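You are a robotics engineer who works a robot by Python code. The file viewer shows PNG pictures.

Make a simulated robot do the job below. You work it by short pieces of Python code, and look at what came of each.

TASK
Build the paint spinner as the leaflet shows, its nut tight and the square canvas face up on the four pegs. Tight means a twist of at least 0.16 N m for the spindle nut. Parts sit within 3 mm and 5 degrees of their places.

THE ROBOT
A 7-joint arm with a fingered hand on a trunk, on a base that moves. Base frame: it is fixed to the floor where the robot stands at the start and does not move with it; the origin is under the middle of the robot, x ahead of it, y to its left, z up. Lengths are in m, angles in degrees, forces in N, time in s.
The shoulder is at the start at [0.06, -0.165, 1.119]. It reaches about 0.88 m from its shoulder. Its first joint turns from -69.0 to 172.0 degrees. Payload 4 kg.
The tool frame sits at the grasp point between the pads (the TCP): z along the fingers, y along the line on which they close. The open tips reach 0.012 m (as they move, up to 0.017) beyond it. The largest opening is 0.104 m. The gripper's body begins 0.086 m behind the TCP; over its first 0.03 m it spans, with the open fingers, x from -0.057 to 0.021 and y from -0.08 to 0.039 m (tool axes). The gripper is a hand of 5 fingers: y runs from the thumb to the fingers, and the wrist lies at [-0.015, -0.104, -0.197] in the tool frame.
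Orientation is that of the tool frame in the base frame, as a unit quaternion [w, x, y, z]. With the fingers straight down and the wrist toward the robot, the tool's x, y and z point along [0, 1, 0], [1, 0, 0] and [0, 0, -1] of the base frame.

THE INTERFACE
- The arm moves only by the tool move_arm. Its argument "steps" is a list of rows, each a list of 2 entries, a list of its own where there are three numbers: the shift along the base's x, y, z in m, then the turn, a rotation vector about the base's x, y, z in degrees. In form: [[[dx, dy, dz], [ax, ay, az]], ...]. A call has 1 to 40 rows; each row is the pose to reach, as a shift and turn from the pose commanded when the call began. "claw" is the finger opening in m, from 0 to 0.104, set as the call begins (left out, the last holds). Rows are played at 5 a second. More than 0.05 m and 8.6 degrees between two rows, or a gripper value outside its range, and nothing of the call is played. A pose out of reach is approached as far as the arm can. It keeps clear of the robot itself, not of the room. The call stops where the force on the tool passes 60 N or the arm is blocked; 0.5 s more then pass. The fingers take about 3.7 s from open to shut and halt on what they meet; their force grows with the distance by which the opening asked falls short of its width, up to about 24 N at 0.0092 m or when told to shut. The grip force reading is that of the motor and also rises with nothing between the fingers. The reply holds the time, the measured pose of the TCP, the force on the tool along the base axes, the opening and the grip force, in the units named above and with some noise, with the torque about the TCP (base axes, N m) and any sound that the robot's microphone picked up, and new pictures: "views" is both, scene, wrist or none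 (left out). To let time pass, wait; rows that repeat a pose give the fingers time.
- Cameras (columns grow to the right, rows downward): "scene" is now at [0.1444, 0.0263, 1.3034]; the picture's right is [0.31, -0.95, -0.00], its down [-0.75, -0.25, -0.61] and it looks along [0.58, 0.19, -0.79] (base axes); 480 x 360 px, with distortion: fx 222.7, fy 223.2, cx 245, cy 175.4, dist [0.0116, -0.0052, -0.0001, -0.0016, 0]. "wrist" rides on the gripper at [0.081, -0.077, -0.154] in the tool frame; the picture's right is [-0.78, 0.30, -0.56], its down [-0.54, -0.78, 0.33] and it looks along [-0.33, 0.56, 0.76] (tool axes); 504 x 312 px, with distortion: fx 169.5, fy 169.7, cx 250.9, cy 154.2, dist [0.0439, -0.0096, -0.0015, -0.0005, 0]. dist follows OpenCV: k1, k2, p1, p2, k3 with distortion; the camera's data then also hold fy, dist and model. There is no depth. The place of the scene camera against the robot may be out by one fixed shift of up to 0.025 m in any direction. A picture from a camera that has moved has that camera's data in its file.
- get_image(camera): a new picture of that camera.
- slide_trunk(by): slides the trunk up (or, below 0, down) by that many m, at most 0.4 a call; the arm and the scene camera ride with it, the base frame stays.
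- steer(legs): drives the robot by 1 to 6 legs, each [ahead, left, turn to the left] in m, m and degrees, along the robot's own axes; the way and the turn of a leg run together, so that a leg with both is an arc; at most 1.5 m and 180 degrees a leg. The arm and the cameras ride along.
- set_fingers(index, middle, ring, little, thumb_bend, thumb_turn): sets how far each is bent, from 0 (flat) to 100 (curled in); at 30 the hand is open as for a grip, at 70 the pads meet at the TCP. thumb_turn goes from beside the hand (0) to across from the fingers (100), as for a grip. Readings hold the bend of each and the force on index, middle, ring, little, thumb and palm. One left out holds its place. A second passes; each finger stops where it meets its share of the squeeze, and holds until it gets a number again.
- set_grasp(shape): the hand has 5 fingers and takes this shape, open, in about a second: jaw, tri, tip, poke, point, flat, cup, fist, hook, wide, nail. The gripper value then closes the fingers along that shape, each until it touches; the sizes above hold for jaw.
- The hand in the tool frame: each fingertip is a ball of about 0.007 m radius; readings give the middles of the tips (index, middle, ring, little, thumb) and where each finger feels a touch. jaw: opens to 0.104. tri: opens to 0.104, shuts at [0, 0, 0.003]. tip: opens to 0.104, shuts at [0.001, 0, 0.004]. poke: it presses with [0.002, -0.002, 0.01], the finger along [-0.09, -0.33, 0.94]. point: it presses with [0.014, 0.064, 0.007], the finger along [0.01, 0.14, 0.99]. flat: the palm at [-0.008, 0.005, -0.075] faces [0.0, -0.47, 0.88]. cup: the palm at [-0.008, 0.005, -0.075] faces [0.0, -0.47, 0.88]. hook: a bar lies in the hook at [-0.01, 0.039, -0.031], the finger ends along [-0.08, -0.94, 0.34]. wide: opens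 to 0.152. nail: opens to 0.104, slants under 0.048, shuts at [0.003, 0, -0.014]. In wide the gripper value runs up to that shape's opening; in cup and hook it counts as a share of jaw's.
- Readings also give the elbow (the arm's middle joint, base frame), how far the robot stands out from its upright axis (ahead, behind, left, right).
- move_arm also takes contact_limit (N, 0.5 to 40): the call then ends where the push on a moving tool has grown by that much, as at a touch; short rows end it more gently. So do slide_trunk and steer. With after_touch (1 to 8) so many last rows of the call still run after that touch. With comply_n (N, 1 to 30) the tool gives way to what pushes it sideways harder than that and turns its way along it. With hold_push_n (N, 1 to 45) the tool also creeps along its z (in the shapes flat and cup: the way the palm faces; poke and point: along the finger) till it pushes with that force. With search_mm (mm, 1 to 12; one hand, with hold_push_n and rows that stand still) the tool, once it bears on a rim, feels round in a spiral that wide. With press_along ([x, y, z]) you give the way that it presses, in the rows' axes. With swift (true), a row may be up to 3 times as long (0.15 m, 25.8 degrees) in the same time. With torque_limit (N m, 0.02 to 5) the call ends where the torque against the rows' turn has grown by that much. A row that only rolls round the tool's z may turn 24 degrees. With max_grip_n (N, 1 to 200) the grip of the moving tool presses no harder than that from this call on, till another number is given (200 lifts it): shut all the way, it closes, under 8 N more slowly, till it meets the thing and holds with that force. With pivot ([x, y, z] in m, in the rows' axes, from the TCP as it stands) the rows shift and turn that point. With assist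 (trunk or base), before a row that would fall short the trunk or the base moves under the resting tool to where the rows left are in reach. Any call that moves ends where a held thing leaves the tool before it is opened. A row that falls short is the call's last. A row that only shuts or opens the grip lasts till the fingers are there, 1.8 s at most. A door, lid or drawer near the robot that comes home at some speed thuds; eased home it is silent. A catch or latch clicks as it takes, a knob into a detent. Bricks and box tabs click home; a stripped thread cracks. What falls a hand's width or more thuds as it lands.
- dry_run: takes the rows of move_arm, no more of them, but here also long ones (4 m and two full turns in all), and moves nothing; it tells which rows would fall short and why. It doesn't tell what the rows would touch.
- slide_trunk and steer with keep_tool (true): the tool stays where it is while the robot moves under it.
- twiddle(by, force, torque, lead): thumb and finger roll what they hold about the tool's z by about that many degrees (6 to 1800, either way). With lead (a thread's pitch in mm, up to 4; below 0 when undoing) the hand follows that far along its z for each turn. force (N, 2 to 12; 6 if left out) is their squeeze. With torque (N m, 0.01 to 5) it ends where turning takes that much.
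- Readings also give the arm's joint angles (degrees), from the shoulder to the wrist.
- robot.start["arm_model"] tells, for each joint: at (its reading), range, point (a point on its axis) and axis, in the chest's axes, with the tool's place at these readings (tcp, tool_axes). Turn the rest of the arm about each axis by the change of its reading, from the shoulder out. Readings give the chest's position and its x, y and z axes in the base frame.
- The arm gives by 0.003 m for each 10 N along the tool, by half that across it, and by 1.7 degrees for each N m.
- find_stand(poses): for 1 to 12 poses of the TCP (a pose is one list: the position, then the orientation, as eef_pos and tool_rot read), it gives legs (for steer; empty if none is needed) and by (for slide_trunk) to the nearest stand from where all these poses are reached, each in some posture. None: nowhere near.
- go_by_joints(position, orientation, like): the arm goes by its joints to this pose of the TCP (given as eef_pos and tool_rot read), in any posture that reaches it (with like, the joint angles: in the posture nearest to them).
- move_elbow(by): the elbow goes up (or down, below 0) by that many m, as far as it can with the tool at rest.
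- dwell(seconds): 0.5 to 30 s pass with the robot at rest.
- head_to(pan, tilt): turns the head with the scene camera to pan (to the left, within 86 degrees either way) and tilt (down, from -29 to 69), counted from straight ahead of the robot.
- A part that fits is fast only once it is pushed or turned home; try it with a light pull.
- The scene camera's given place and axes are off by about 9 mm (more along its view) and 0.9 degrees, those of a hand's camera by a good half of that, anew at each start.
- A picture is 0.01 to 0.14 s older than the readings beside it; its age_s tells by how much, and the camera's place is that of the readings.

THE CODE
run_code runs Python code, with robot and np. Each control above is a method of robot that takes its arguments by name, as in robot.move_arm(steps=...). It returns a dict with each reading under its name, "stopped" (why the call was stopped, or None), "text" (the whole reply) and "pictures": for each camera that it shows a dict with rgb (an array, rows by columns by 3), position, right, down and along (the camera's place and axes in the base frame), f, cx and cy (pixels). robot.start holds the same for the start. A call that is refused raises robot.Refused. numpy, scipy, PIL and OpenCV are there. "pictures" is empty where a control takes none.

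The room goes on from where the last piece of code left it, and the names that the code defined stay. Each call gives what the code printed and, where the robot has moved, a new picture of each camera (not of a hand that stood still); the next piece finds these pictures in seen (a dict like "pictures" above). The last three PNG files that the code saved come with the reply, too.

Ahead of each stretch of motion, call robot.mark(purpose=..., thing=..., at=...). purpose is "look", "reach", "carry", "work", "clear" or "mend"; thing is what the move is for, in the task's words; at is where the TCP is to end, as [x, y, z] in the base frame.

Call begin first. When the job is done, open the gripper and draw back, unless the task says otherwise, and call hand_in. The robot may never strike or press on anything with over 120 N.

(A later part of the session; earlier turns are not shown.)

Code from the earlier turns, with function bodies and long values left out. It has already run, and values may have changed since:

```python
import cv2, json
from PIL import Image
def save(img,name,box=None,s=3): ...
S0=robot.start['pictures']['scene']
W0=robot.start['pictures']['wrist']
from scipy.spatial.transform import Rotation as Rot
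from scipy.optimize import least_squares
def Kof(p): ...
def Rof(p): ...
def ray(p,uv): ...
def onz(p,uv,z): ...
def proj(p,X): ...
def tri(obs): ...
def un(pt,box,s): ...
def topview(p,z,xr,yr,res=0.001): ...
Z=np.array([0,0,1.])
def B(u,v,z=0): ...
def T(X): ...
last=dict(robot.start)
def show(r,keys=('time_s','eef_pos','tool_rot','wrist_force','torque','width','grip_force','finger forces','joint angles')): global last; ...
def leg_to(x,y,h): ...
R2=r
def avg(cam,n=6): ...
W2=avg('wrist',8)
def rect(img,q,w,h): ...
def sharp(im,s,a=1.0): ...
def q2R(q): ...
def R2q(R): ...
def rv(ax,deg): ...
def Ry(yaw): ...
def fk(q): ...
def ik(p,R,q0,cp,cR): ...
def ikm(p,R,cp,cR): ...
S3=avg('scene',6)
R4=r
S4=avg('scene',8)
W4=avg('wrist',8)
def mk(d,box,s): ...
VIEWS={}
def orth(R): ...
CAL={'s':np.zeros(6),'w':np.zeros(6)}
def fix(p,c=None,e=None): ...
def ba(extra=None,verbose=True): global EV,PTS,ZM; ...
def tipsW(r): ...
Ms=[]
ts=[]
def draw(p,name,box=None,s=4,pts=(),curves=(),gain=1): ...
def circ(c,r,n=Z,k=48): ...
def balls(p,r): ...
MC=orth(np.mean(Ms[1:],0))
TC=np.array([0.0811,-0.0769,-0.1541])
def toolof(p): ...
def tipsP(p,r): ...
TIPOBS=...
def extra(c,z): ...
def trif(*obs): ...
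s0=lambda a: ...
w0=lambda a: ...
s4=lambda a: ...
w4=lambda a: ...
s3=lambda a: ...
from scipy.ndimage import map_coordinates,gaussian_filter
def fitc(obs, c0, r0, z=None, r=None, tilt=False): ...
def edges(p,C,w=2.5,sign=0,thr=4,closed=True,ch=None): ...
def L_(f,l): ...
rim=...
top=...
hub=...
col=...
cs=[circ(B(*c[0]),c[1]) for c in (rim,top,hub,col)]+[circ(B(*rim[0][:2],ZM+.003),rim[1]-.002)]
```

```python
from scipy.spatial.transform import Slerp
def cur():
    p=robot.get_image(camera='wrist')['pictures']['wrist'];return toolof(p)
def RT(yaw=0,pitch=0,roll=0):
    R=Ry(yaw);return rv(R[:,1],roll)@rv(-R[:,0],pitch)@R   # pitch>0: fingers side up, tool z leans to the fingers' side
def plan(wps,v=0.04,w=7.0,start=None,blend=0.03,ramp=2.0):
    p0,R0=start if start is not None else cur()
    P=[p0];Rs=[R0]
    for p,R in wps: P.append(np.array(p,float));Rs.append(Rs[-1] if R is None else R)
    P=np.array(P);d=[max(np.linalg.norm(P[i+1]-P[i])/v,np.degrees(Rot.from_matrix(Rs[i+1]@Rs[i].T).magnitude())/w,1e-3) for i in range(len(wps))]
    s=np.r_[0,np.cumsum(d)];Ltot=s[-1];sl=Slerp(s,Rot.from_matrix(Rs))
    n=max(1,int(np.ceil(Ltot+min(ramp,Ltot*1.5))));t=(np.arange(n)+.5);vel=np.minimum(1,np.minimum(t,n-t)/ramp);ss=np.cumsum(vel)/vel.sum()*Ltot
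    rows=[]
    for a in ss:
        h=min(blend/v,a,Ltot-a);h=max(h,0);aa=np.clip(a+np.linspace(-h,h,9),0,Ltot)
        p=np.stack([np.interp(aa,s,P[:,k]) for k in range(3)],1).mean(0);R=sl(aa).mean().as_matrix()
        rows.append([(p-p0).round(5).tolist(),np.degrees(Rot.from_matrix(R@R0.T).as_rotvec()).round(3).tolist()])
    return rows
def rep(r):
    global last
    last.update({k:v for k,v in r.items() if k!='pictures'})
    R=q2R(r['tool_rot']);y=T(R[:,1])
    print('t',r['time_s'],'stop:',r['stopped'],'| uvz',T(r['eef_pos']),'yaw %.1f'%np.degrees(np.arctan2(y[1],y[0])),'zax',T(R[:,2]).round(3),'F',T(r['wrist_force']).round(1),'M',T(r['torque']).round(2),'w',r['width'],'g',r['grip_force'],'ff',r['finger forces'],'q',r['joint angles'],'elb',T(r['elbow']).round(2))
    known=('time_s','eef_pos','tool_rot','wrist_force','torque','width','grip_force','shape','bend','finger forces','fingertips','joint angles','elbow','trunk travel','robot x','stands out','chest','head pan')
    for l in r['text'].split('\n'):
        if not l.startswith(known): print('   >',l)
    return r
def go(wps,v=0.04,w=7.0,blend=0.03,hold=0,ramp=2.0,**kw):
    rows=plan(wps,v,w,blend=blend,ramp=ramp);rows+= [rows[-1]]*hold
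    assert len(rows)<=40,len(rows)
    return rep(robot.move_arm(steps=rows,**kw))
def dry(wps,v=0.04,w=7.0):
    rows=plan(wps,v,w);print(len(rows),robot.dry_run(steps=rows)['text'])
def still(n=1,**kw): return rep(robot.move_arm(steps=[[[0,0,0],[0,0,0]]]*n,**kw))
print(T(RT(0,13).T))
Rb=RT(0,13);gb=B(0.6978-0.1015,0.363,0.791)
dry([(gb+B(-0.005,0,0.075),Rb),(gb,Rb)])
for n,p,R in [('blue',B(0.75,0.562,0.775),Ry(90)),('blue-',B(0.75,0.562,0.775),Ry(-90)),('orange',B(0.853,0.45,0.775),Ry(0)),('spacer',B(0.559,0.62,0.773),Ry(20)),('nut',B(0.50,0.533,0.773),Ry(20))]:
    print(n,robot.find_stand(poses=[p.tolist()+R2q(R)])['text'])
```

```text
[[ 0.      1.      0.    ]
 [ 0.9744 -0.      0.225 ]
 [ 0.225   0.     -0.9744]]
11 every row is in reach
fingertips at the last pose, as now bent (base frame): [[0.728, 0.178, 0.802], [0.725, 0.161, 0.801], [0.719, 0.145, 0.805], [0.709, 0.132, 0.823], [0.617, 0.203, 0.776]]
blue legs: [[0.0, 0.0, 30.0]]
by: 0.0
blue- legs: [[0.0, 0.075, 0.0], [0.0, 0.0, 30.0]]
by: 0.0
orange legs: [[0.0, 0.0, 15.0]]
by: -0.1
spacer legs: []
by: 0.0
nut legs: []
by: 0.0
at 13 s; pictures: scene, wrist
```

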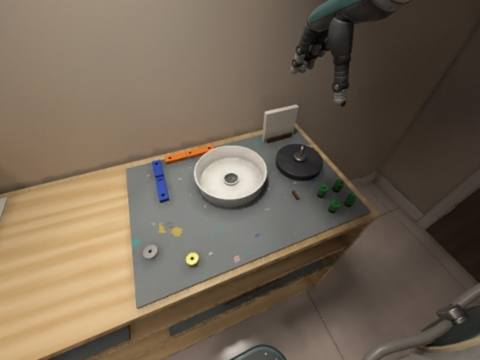

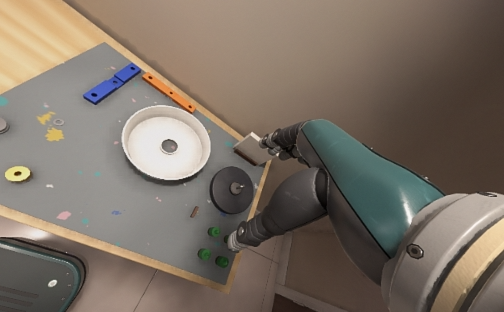

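```python
robot.mark(purpose='reach',thing='bowl',at=gb.tolist())
r=go([(gb+B(-0.005,0,0.075),Rb)],claw=0.045);R5=r
W5=avg('wrist',6);S5=avg('scene',4);print(T(toolof(W5)[0]))
cs=[circ(B(*c[0]),c[1]) for c in (rim,top,hub,col)]
draw(W5,'a.png',(0,0,400,312),4,[np.array(list(PTS.values()))],cs+balls(W5,r))
```

```text
t 15.5 stop: None | uvz [0.5888 0.3656 0.8672] yaw 0.0 zax [ 0.221 -0.    -0.975] F [-0.4  0.1 -0.3] M [-0.   -0.02  0.02] w 0.0453 g 0.1 ff [0.1, 0.0, 0.1, 0.0, 0.0, 0.0] q [-55.6, 127.3, 29.7, 139.0, 19.6, -60.4, 113.2] elb [0.37 0.11 1.22]
   > joints allow a turn about the tool's z of: [70.0, -200.0]
[0.5894 0.3661 0.8656]
at 15 s; pictures: scene, wrist, a.png
```

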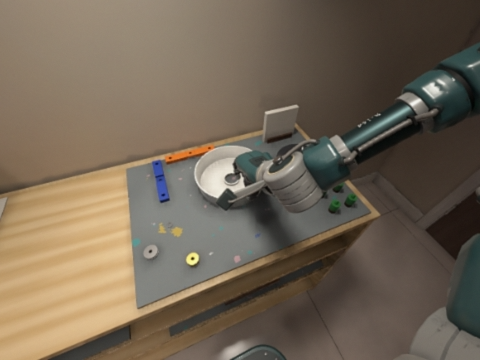

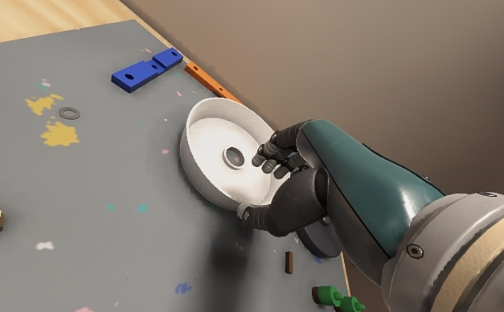

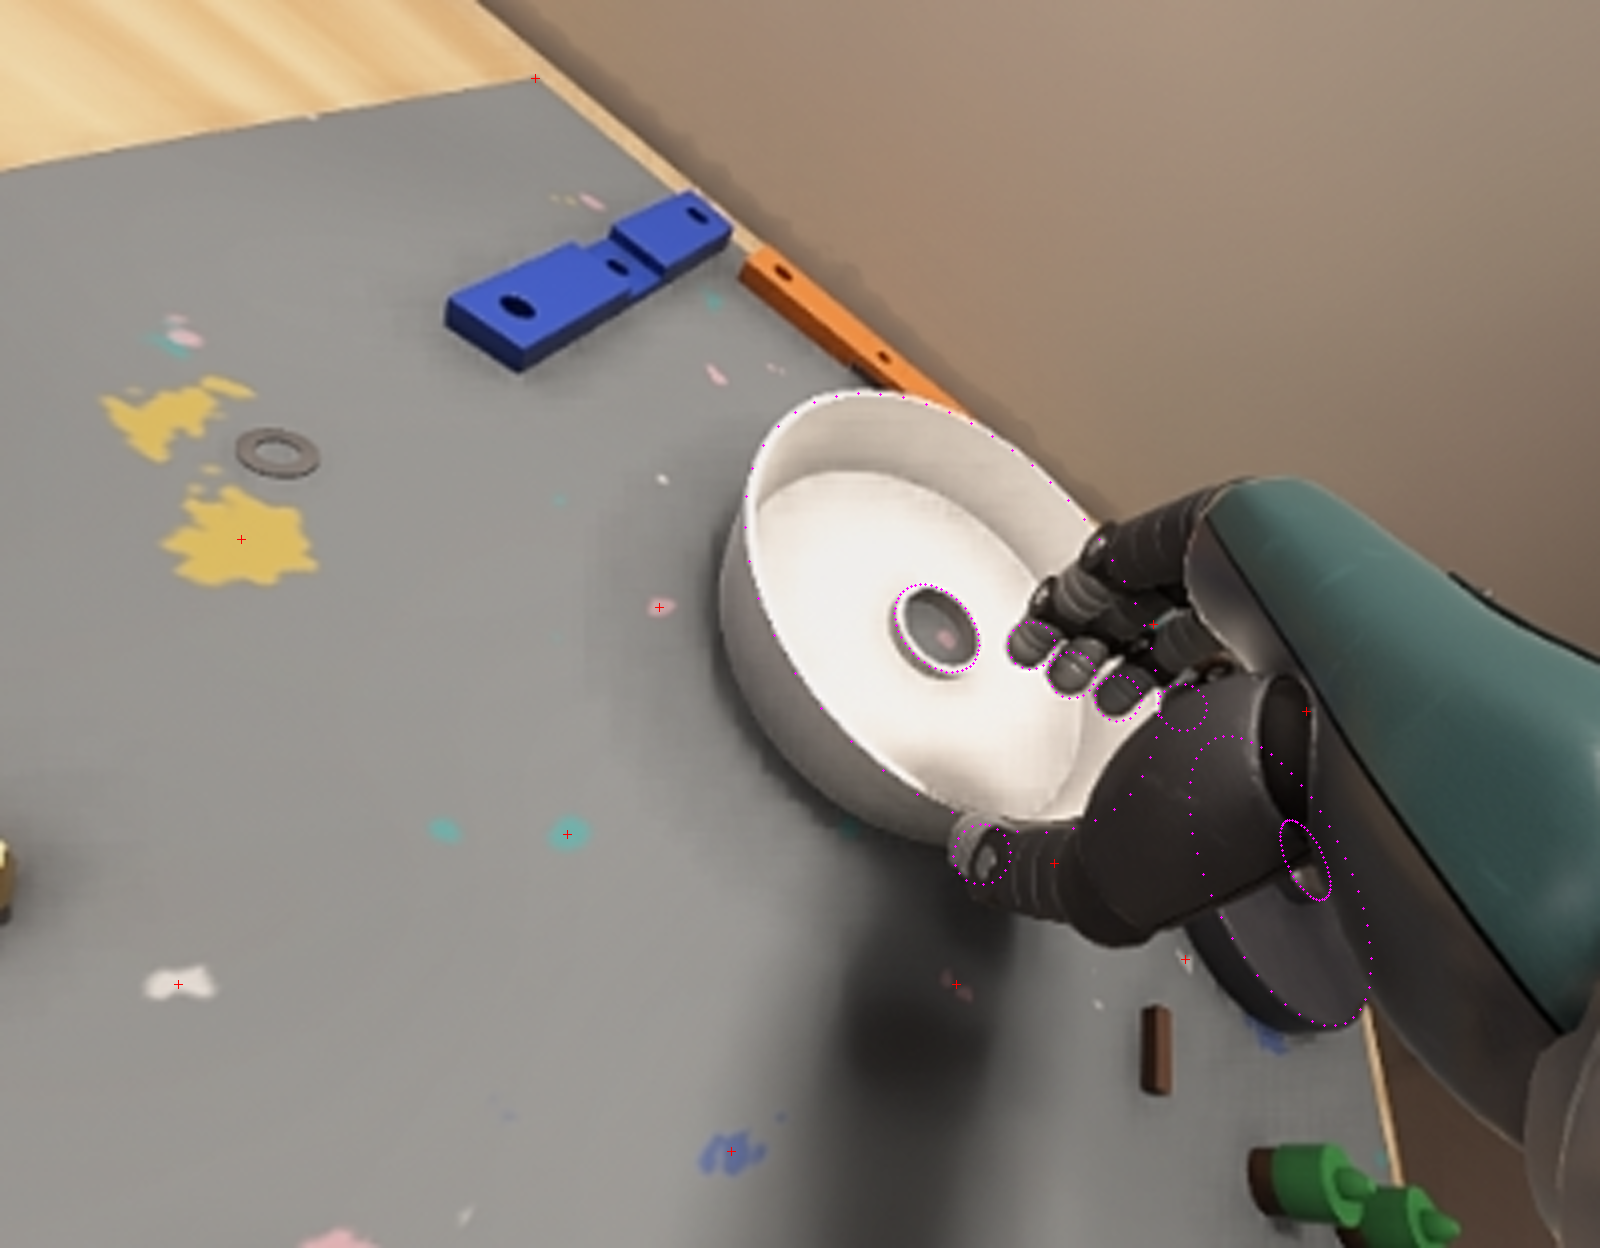

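```python
VIEWS['W5']=('w',W5,mk(dict(BL=(537,77),wh=(180,983),ye=(240,541),bl=(730,1153),t1=(569,833),p2=(957,987),p3=(661,606),wb=(1186,962)),(0,0),4))
ba(extra)
obs=[(p,edges(p,circ(B(*rim[0]),rim[1],k=90),2.0,-1,12)) for p in (W4,W5,S4,S3)]
rim=fitc(obs,rim[0],rim[1]);print(rim)
gb=B(rim[0][0]-0.1015,rim[0][1]+0.003,0.792)
r=go([(gb,Rb)],v=0.025)
r=still(2,claw=0.0);print(r['fingertips'],r['bend'])
```

```text
rms 0.624590244770783 max 2.8011890916773807 ZM 0.7659635643973371 +- 0.0014129580185903625
s [-11.189   6.594  10.307] [1.1558 1.2632 0.425 ] [1.8613 1.8609 1.7449]
w [-4.582   0.1944  2.3311] [-0.4412  0.0266 -0.5319] [0.7189 0.9253 1.3302] [0.1923 0.1452 0.1659]
(array([0.6973, 0.3634, 0.8159]), np.float64(0.10580278079030112), array([0., 0., 1.]), np.float64(1.1451489321393533))
t 17.0 stop: None | uvz [0.5954 0.3636 0.7945] yaw 0.1 zax [ 0.231 -0.    -0.973] F [ 0.1  0.8 -0.9] M [ 0.04  0.01 -0.02] w 0.0453 g 0.1 ff [0.0, 0.0, 0.0, 0.1, 0.0, 0.1] q [-66.6, 136.5, 23.8, 132.1, 4.9, -61.6, 129.2] elb [0.42 0.14 1.2 ]
   > joints allow a turn about the tool's z of: [10.0, -150.0]
t 19.7 stop: None | uvz [0.5949 0.364  0.7941] yaw 0.2 zax [ 0.229 -0.003 -0.973] F [-0.4  0.3 -0.2] M [-0.02 -0.02  0.11] w 0.0001 g 23.8 ff [12.8, 6.8, 1.8, 1.1, 23.0, 0.0] q [-66.7, 136.6, 23.8, 132.1, 4.9, -61.6, 129.1] elb [0.42 0.14 1.2 ]
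   > mean force: [0.55, -0.07, 0.41]
   > touch: [[0.0077, -0.0012, 0.0041], [-0.0118, -0.0004, 0.0029], [-0.028, 0.0029, -0.0013], [-0.0452, 0.0105, -0.0119], [0.0004, -0.0056, 0.0031]]
   > joints allow a turn about the tool's z of: [10.0, -150.0]
[[0.0065, 0.0033, 0.0035], [-0.0109, 0.0034, 0.0041], [-0.0267, 0.0079, -0.001], [-0.0423, 0.015, -0.012], [0.0008, -0.0104, 0.0017]] [70.0, 71.0, 70.0, 65.0, 67.0, 100.0]
at 20 s; pictures: scene, wrist
```

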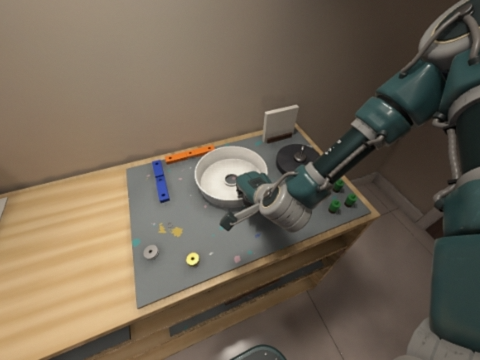

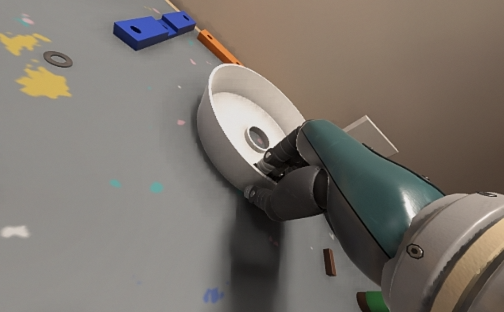

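```python
robot.mark(purpose='carry',thing='bowl',at=B(0.577,0.137,0.82).tolist())
p,R=cur()
r=go([(p+B(-0.005,0,0.105),None)],v=0.02)
W6=avg('wrist',4);S6=avg('scene',4)
t6,Rt6=toolof(W6);d=t6-p
cs=[circ(B(*c[0])+d,c[1]) for c in (rim,col)]
draw(W6,'a.png',(180,50,340,230),6,[],cs);draw(S6,'b.png',(170,100,340,230),6,[],cs)
```

```text
t 21.6 stop: None | uvz [0.5916 0.3644 0.8977] yaw -0.0 zax [ 0.224 -0.003 -0.974] F [ 1.  -0.2 -2.3] M [0.04 0.21 0.  ] w 0.0001 g 23.6 ff [16.0, 5.1, 0.9, 0.8, 23.0, 0.0] q [-43.0, 133.8, 21.4, 140.2, 23.9, -54.9, 118.5] elb [0.37 0.13 1.28]
   > touch: [[0.0084, 0.0001, 0.004], [-0.0108, -0.001, 0.0028], [-0.0275, 0.0014, -0.0018], [-0.0443, 0.0094, -0.0138], [0.0007, -0.0056, 0.0033]]
   > joints allow a turn about the tool's z of: [80.0, -360.0]
at 22 s; pictures: scene, wrist, a.png, b.png
```

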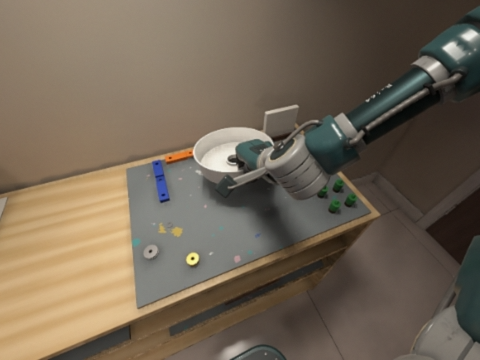

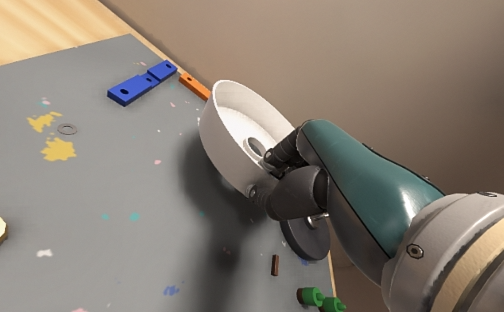

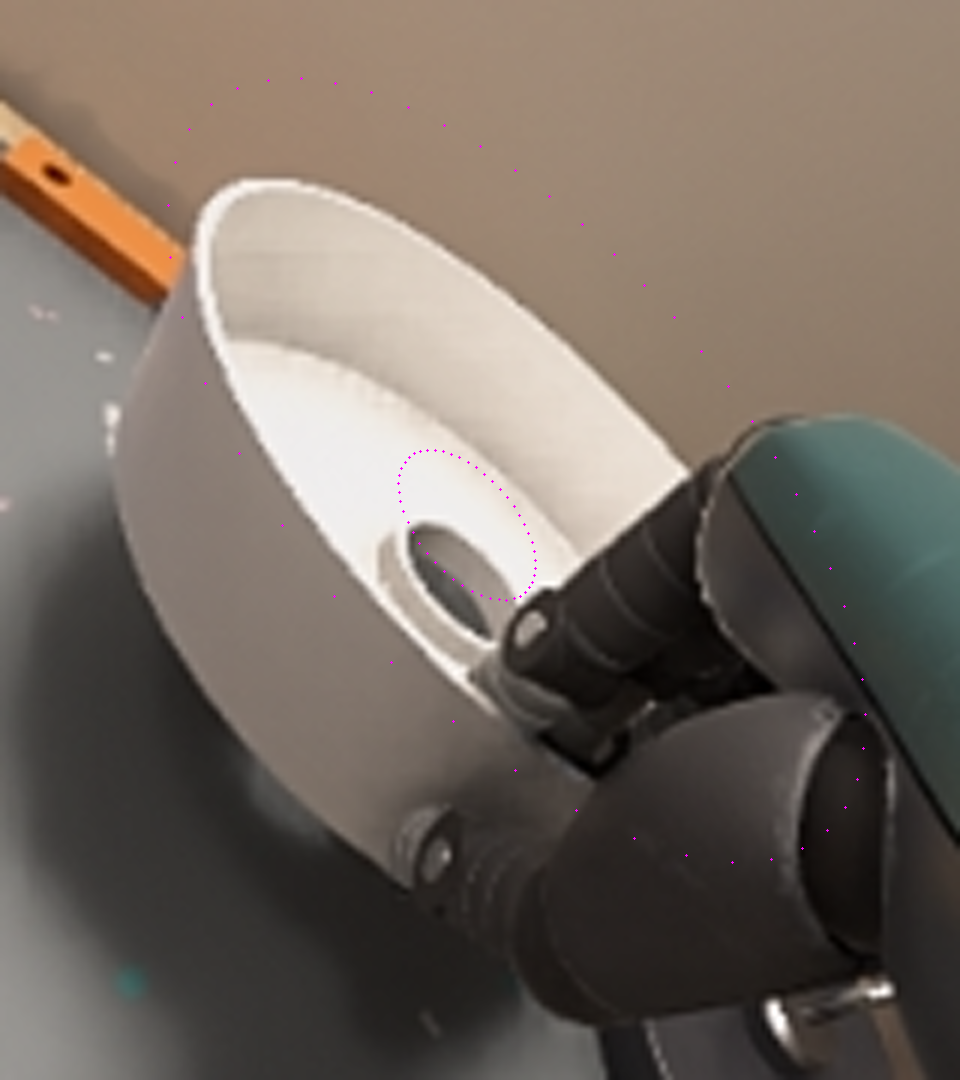

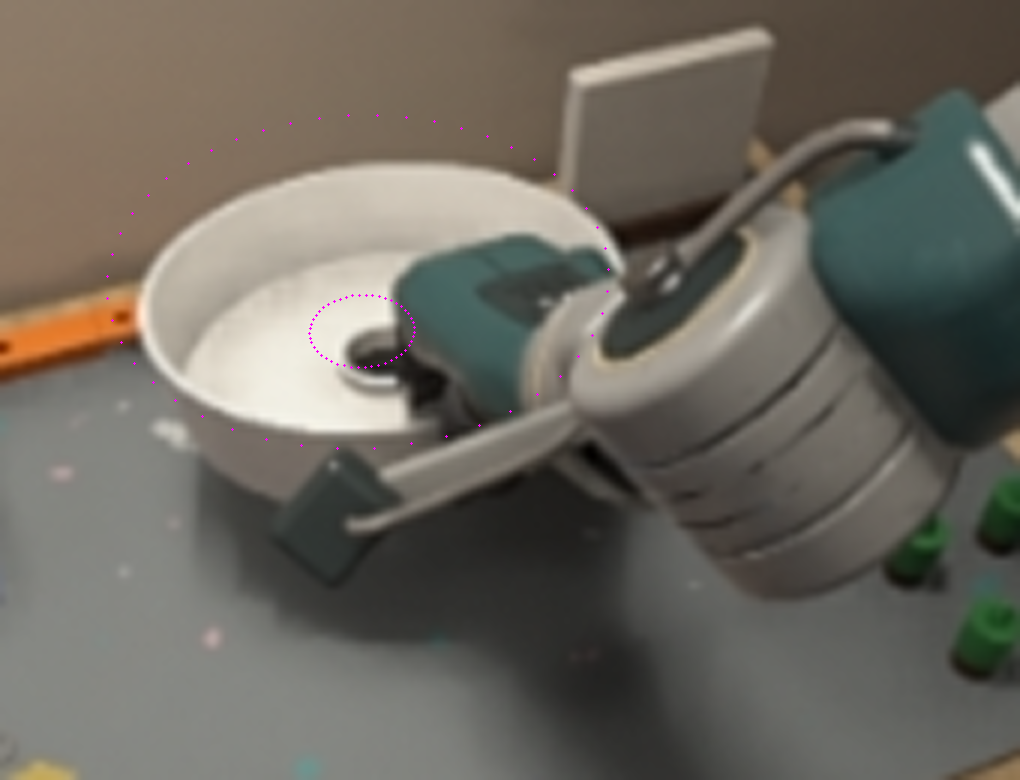

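```python
def PL(p,box,s,l): return (p,[un(a,box,s) for a in l])
o=[PL(W6,(180,50),6,[(196,245),(260,179),(400,218),(550,325),(680,460),(235,410),(320,545),(450,680)]),PL(S6,(170,100),6,[(139,310),(400,162),(240,196),(560,195),(620,260),(200,403),(330,434)])]
f6=fitc(o,(0.7,0.36,0.9),0.1058,r=0.1058,tilt=True);print(f6)
def refit(ps,f,r,sign=-1,w=2,thr=12,tilt=True,z=None):
    for _ in range(2):
        f=fitc([(p,edges(p,circ(B(*f[0]),f[1],B(*f[2]),k=90),w,sign,thr)) for p in ps],f[0],f[1],r=r,tilt=tilt,z=z)
    return f
f6=refit([W6,S6],f6,0.1058);print(f6)
n=B(*f6[2]);c=B(*f6[0]);cs=[circ(c,f6[1],n),circ(c-0.040*n,0.0234,n),circ(c-0.05*n,0.099,n)]
draw(W6,'a.png',(180,50,340,230),6,[],cs);draw(S6,'b.png',(170,100,340,230),6,[],cs)
print('spindle top',trif(s4((1063,383)),w4((729,557)),(W6,un((882,990),(180,50),6)),w0((786,392))))
top=refit([W4,S4,W0,W6],top,None,sign=0,thr=6,tilt=False);print(top)
```

```text
(array([0.6948, 0.3527, 0.9041]), 0.1058, array([ 0.1499, -0.0052,  0.9887]), np.float64(0.8273712174695668))
(array([0.6957, 0.353 , 0.9042]), 0.1058, array([0.1637, 0.0012, 0.9865]), np.float64(0.851902545775721))
spindle top (array([0.6774, 0.1365, 0.8426]), np.float64(1.5))
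(array([0.6758, 0.1362, 0.793 ]), np.float64(0.07416560673168268), array([0., 0., 1.]), np.float64(2.019682315130925))
at 22 s; pictures: a.png, b.png
```

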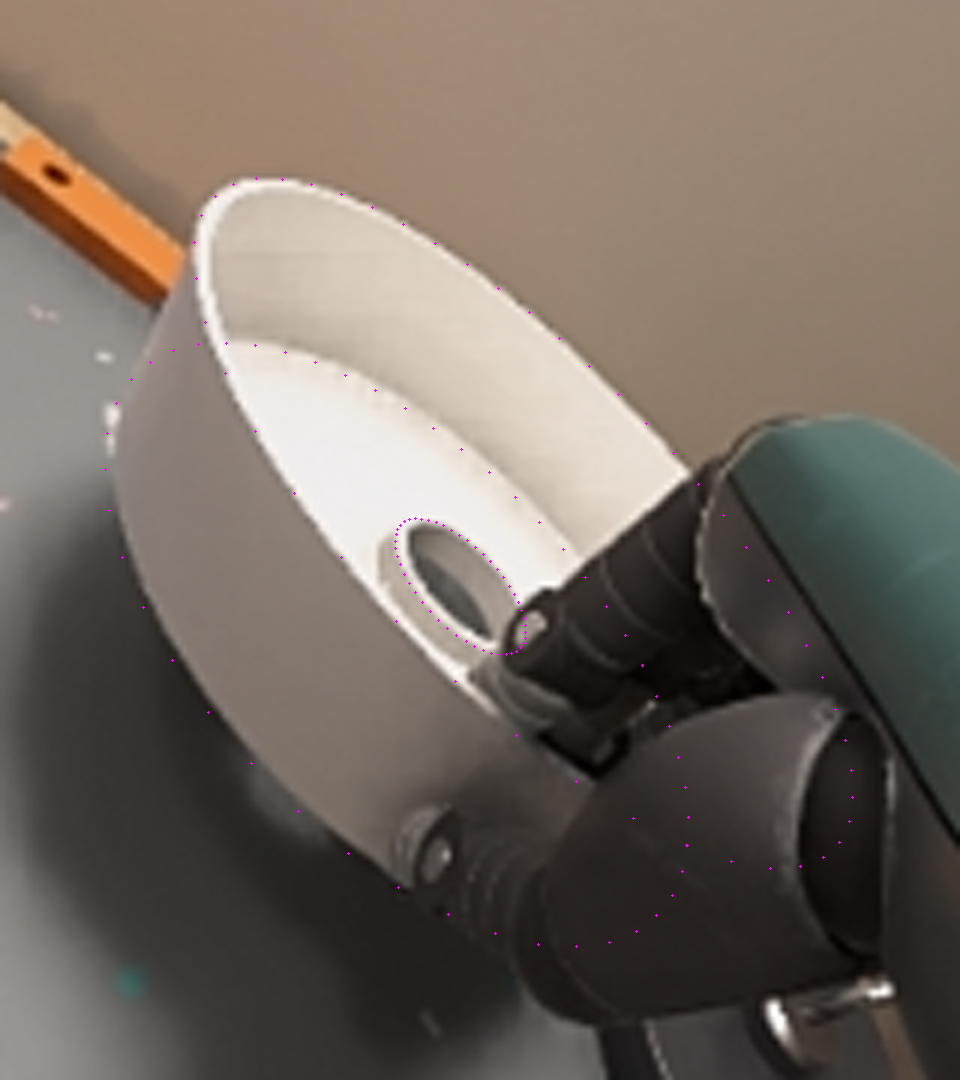

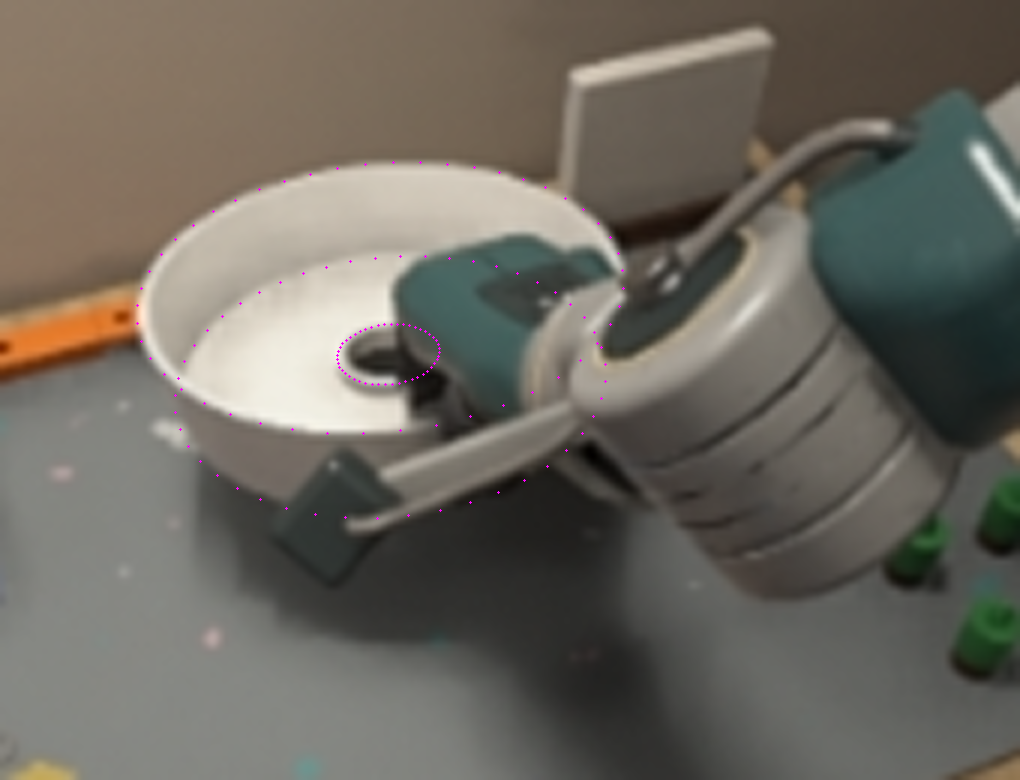

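```python
SP=np.array([0.6772,0.1360])
def align(a,b):
    ax=np.cross(a,b);s=np.linalg.norm(ax);return np.eye(3) if s<1e-9 else rv(ax/s,np.degrees(np.arctan2(s,a@b)))
hb=Rt6.T@(c-0.05*n-t6);nb=Rt6.T@n
Rg=rv(Z,-22)@align(n,Z)@Rt6;pg=B(*SP,0.860)-Rg@hb;print(T(pg))
wp=[(pg,Rg)];dry(wp+[(pg-0.068*Z,None)])
r=go(wp,v=0.025,w=4)
W7=avg('wrist',4);S7=avg('scene',4);t7,Rt7=toolof(W7)
f7=refit([W7,S7],(T(t7+Rt7@(hb+0.05*nb)),0.1058,T(Rt7@nb)),0.1058);print(f7)
n=B(*f7[2]);c=B(*f7[0]);print('hole',T(c-0.05*n));cs=[circ(c,f7[1],n),circ(c-0.040*n,0.0234,n),circ(B(*SP,0.8426),0.004,k=10)]
draw(W7,'a.png',(180,50,340,230),6,[],cs);draw(S7,'b.png',(240,90,410,220),6,[],cs)
```

```text
[0.5869 0.1845 0.8862]
9 every row is in reach
fingertips at the last pose, as now bent (base frame): [[0.623, 0.019, 0.816], [0.612, 0.005, 0.817], [0.603, -0.008, 0.822], [0.596, -0.021, 0.836], [0.61, 0.023, 0.813]]
t 24.0 stop: None | uvz [0.5865 0.185  0.8878] yaw -21.8 zax [ 0.355 -0.142 -0.924] F [-0.8 -0.1 -1.7] M [0.1  0.19 0.02] w 0.0001 g 24.4 ff [16.2, 5.0, 0.8, 1.1, 23.3, 0.0] q [-19.6, 110.9, -11.4, 136.5, 8.0, -59.9, 116.6] elb [0.24 0.05 1.22]
   > touch: [[0.0083, 0.0001, 0.0037], [-0.0109, -0.0011, 0.0021], [-0.0271, 0.0013, -0.0025], [-0.0447, 0.0104, -0.0135], [0.0003, -0.0048, 0.0027]]
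   > joints allow a turn about the tool's z of: [80.0, -340.0]
(array([0.6768, 0.1365, 0.91  ]), 0.1058, array([ 0.0008, -0.0081,  1.    ]), np.float64(1.6414650115948566))
hole [0.6767 0.1369 0.86  ]
at 24 s; pictures: scene, wrist, a.png, b.png
```

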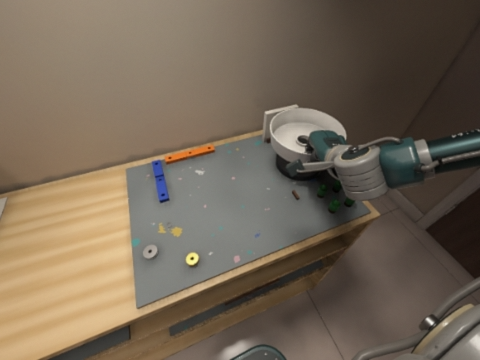

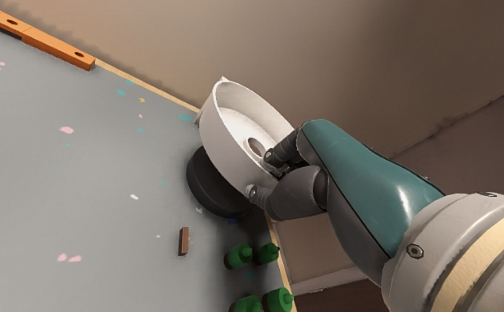

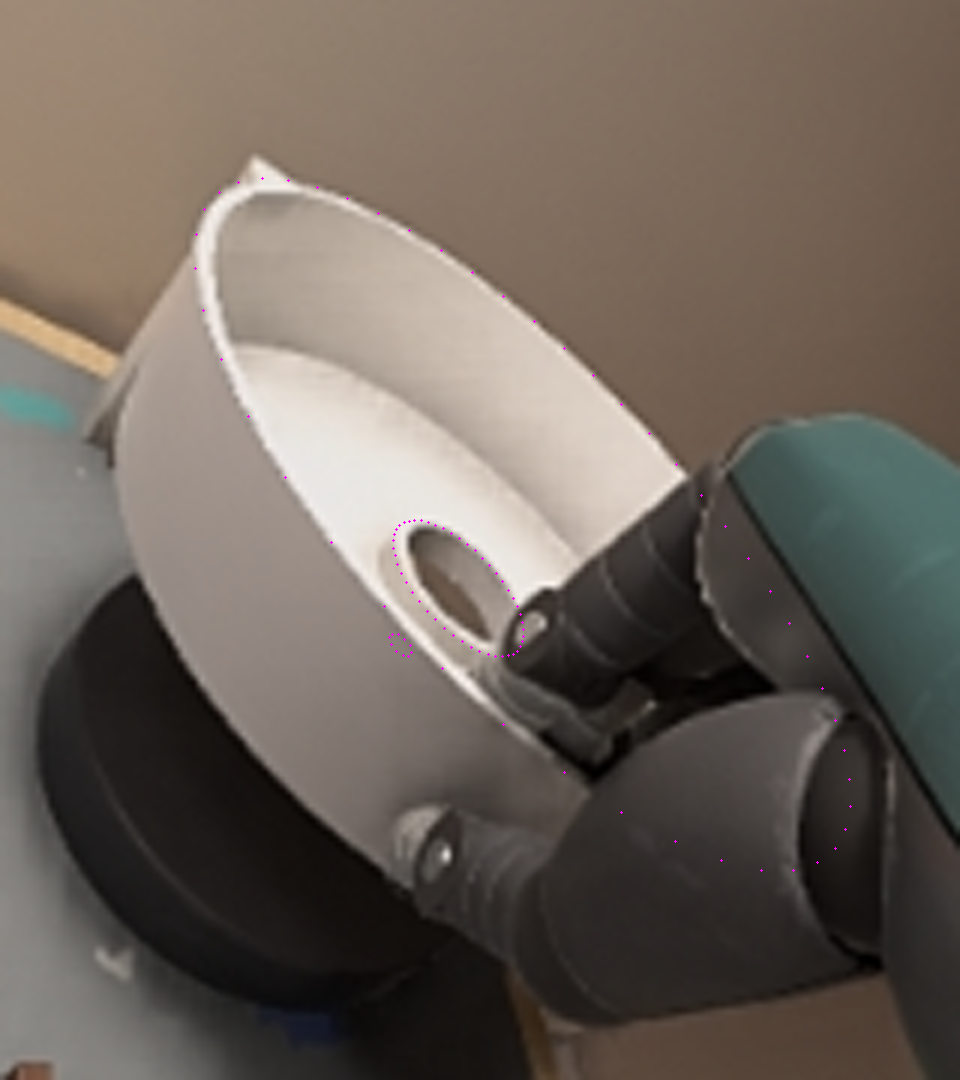

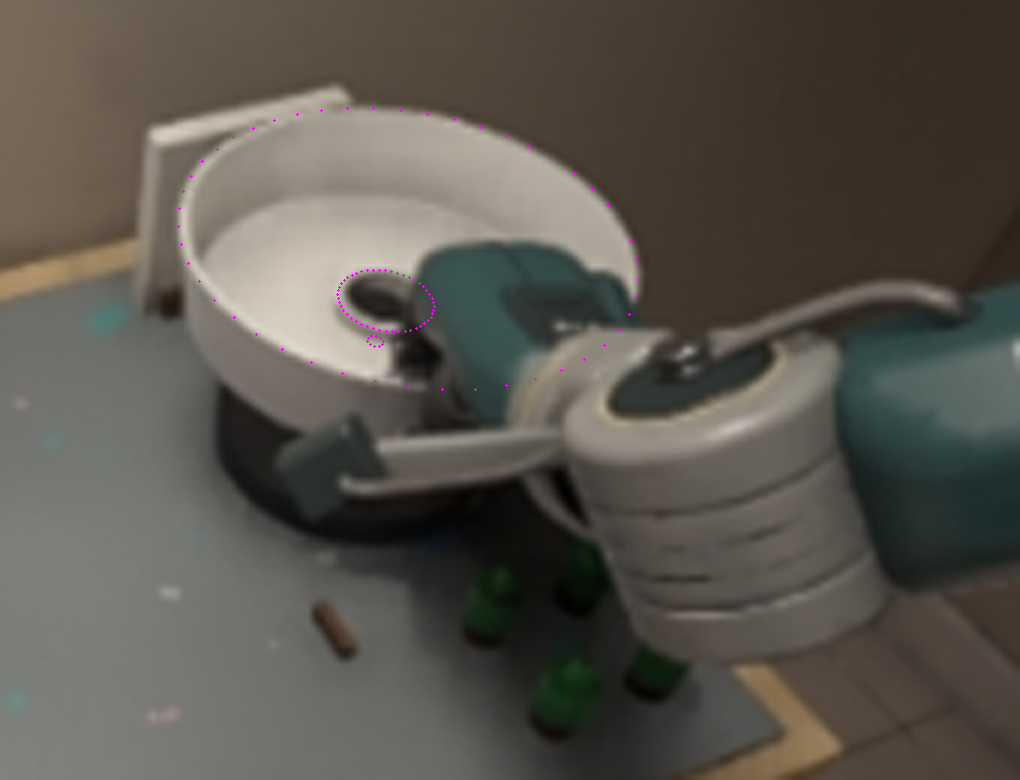

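```python
p,R=cur();dxy=B(0.0005,-0.0003,0)
r=go([(p+dxy-0.049*Z,None)],v=0.02)
W8=avg('wrist',3);t8,Rt8=toolof(W8)
c8=t8+Rt8@hb;n8=Rt8@nb;print(T(c8),T(n8))
cs=[circ(c8+0.05*n8,0.1058,n8),circ(c8+0.010*n8,0.0234,n8),circ(B(*SP,0.8426),0.004,k=10),circ(B(*SP,0.804),0.019,k=30)]
draw(W8,'a.png',(220,100,300,180),12,[],cs)
```

```text
t 25.3 stop: None | uvz [0.5878 0.183  0.8375] yaw -21.7 zax [ 0.355 -0.145 -0.924] F [-0.2  0.5 -2.1] M [0.07 0.2  0.01] w 0.0001 g 23.8 ff [16.8, 4.6, 0.7, 1.7, 24.0, 0.0] q [-39.6, 104.4, 2.0, 132.4, -0.3, -62.4, 116.6] elb [0.25 0.04 1.17]
   > touch: [[0.0084, 0.0001, 0.0043], [-0.0095, -0.0007, 0.0037], [-0.0275, 0.001, -0.0021], [-0.0442, 0.0093, -0.0144], [0.0008, -0.005, 0.0029]]
   > joints allow a turn about the tool's z of: [70.0, -330.0]
[0.6779 0.1349 0.8118] [-0.0016  0.0028  1.    ]
at 25 s; pictures: scene, wrist, a.png
```

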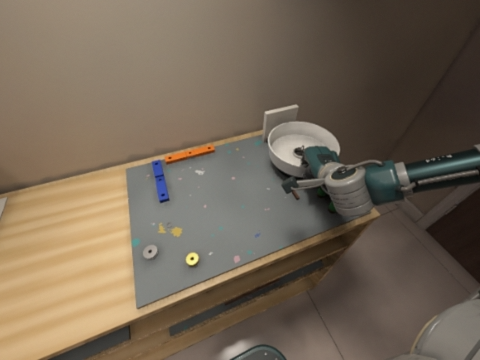

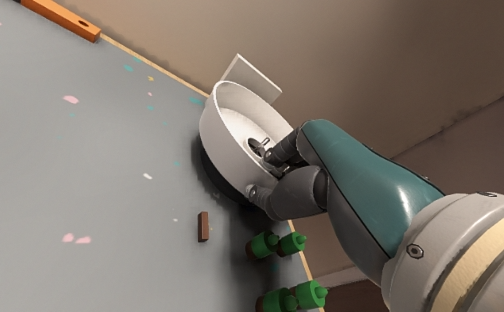

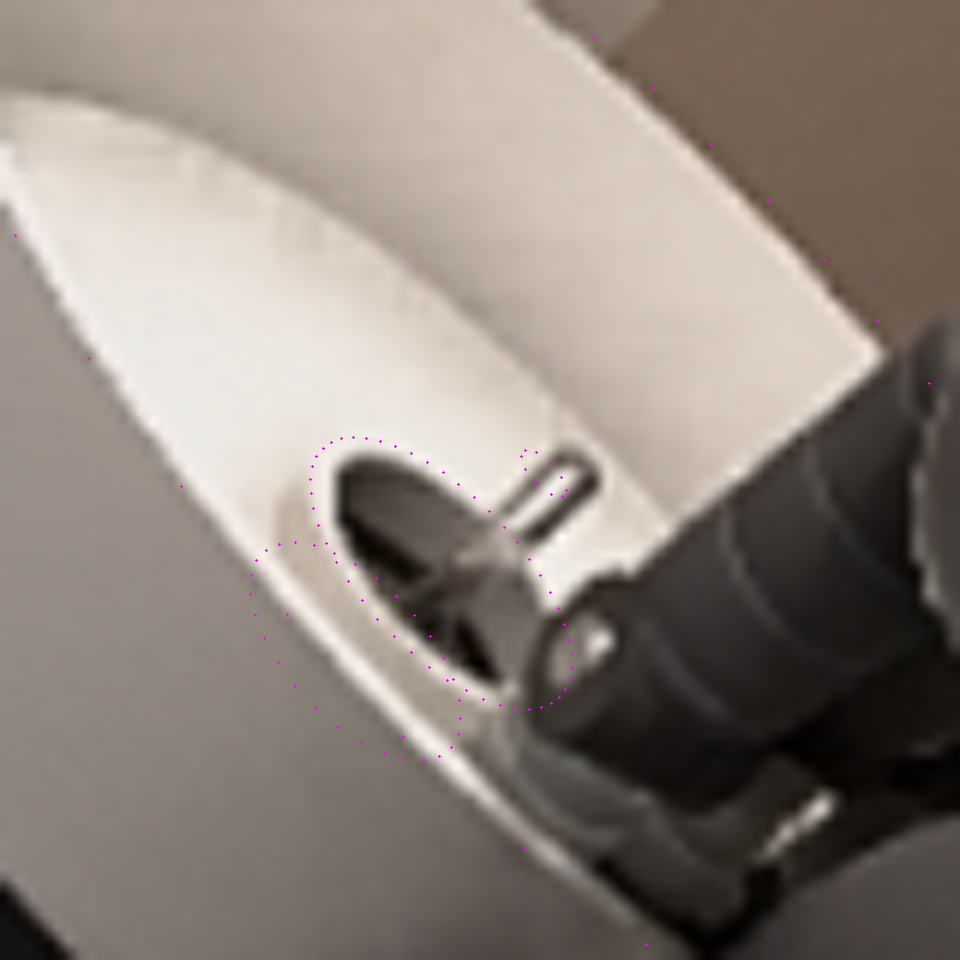

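```python
p,R=cur();dxy=B(-0.0013,-0.0012,0)
r=go([(p+dxy-0.003*Z,None),(p+dxy-0.024*Z,None)],v=0.004,blend=0.001,contact_limit=4)
W9=avg('wrist',3);t9,Rt9=toolof(W9);S9=avg('scene',3)
f9=refit([W9,S9],(T(t9+Rt9@(hb+0.05*nb)),0.1058,T(Rt9@nb)),0.1058,w=3);print(f9)
n=B(*f9[2]);c=B(*f9[0])
cs=[circ(c,0.1058,n),circ(c-0.04*n,0.0234,n),circ(B(*SP,0.845),0.004,k=10),circ(B(*SP,0.804),0.019,k=30)]
draw(W9,'a.png',(190,70,310,190),9,[],cs)
```

```text
t 27.6 stop: stopped in row 9: the force on the tool changed by as much as was asked; the commanded pose now lies on the row's line, as far along as the tool got | uvz [0.5866 0.1838 0.8181] yaw -21.8 zax [ 0.356 -0.146 -0.923] F [ 1.5  0.5 -0.8] M [-0.01  0.16 -0.02] w 0.0001 g 23.7 ff [15.7, 5.2, 0.7, 1.1, 21.7, 0.0] q [-48.3, 105.1, 7.1, 130.8, -3.6, -63.2, 119.7] elb [0.27 0.04 1.17]
   > touch: [[0.0075, 0.0014, 0.0042], [-0.0106, -0.0011, 0.0031], [-0.0267, 0.0007, -0.0021], [-0.0441, 0.01, -0.0126], [0.0008, -0.0039, 0.0025]]
   > joints allow a turn about the tool's z of: [60.0, -330.0]
   > stopped in row 9: the force on the tool changed by as much as was asked; the commanded pose now lies on the row's line, as far along as the tool got
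(array([0.6741, 0.1373, 0.8466]), 0.1058, array([0.0025, 0.0023, 1.    ]), np.float64(4.197531636237297))
at 28 s; pictures: scene, wrist, a.png
```

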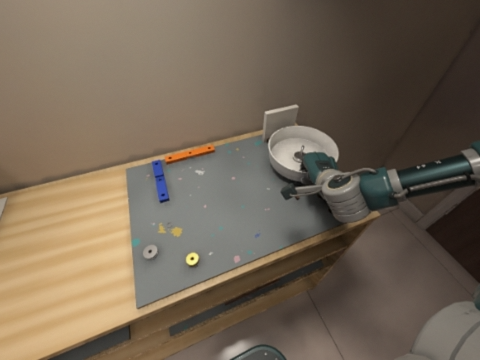

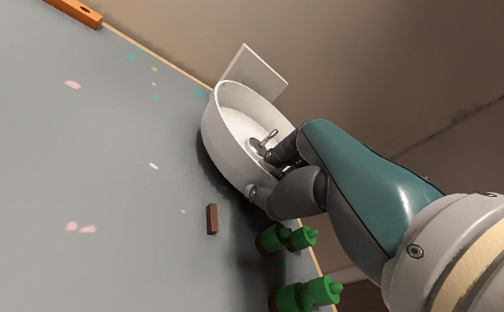

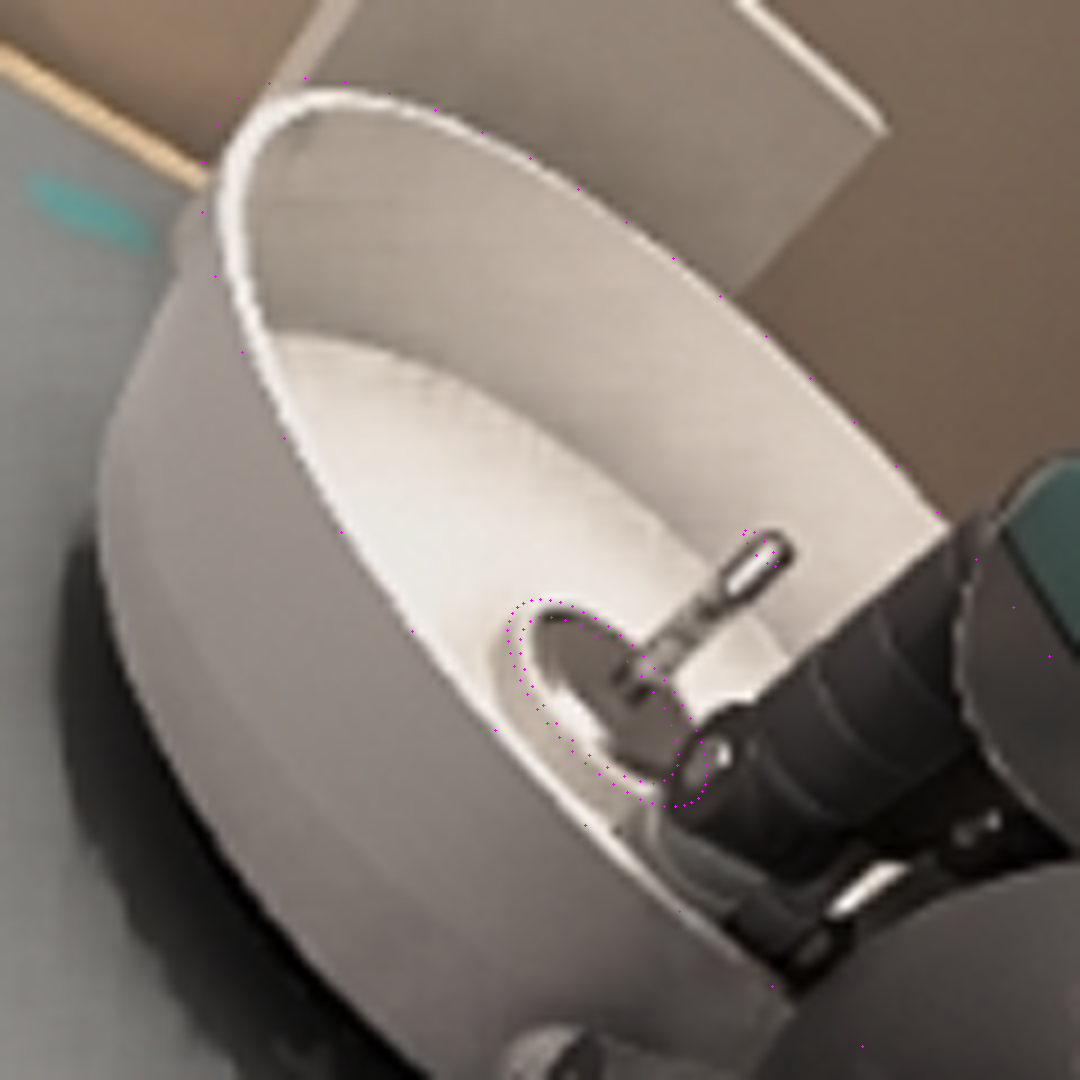

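```python
p,R=cur()
robot.mark(purpose='clear',thing='bowl',at=(p+B(-0.01,0.005,0.09)).tolist())
r=still(1,claw=0.028)
r=go([(p+B(-0.01,0.005,0.09),None)],v=0.03)
W10=avg('wrist',4);S10=avg('scene',4)
draw(W10,'a.png',(140,70,320,312),5,[],[circ(B(*SP,0.842),0.1058),circ(B(*SP,0.845),0.004,k=10)])
dry([(B(0.559,0.62,0.83),Ry(20)),(B(0.559,0.62,0.777),Ry(20))])
```

```text
t 29.1 stop: None | uvz [0.5861 0.1825 0.8174] yaw -21.8 zax [ 0.356 -0.144 -0.923] F [ 0.1 -0.1 -1.4] M [-0.02 -0.03  0.02] w 0.0306 g 0.1 ff [0.1, 0.0, 0.0, 0.0, 0.0, 0.0] q [-48.4, 104.9, 7.1, 130.8, -3.8, -63.2, 119.8] elb [0.26 0.04 1.16]
   > mean force: [1.11, -0.75, 0.17]
   > joints allow a turn about the tool's z of: [60.0, -330.0]
t 30.7 stop: None | uvz [0.5764 0.1865 0.9099] yaw -21.8 zax [ 0.356 -0.144 -0.923] F [-0.2 -0.1 -0.4] M [ 0.    0.02 -0.03] w 0.0302 g 0.0 ff [0.0, 0.0, 0.0, 0.0, 0.0, 0.0] q [-11.1, 112.9, -16.6, 139.5, 11.3, -59.6, 115.4] elb [0.23 0.05 1.24]
   > joints allow a turn about the tool's z of: [80.0, -340.0]
15 every row is in reach
fingertips at the last pose, as now bent (base frame): [[0.727, 0.451, 0.773], [0.729, 0.434, 0.773], [0.73, 0.418, 0.777], [0.734, 0.403, 0.789], [0.684, 0.442, 0.774]]
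at 31 s; pictures: scene, wrist, a.png
```

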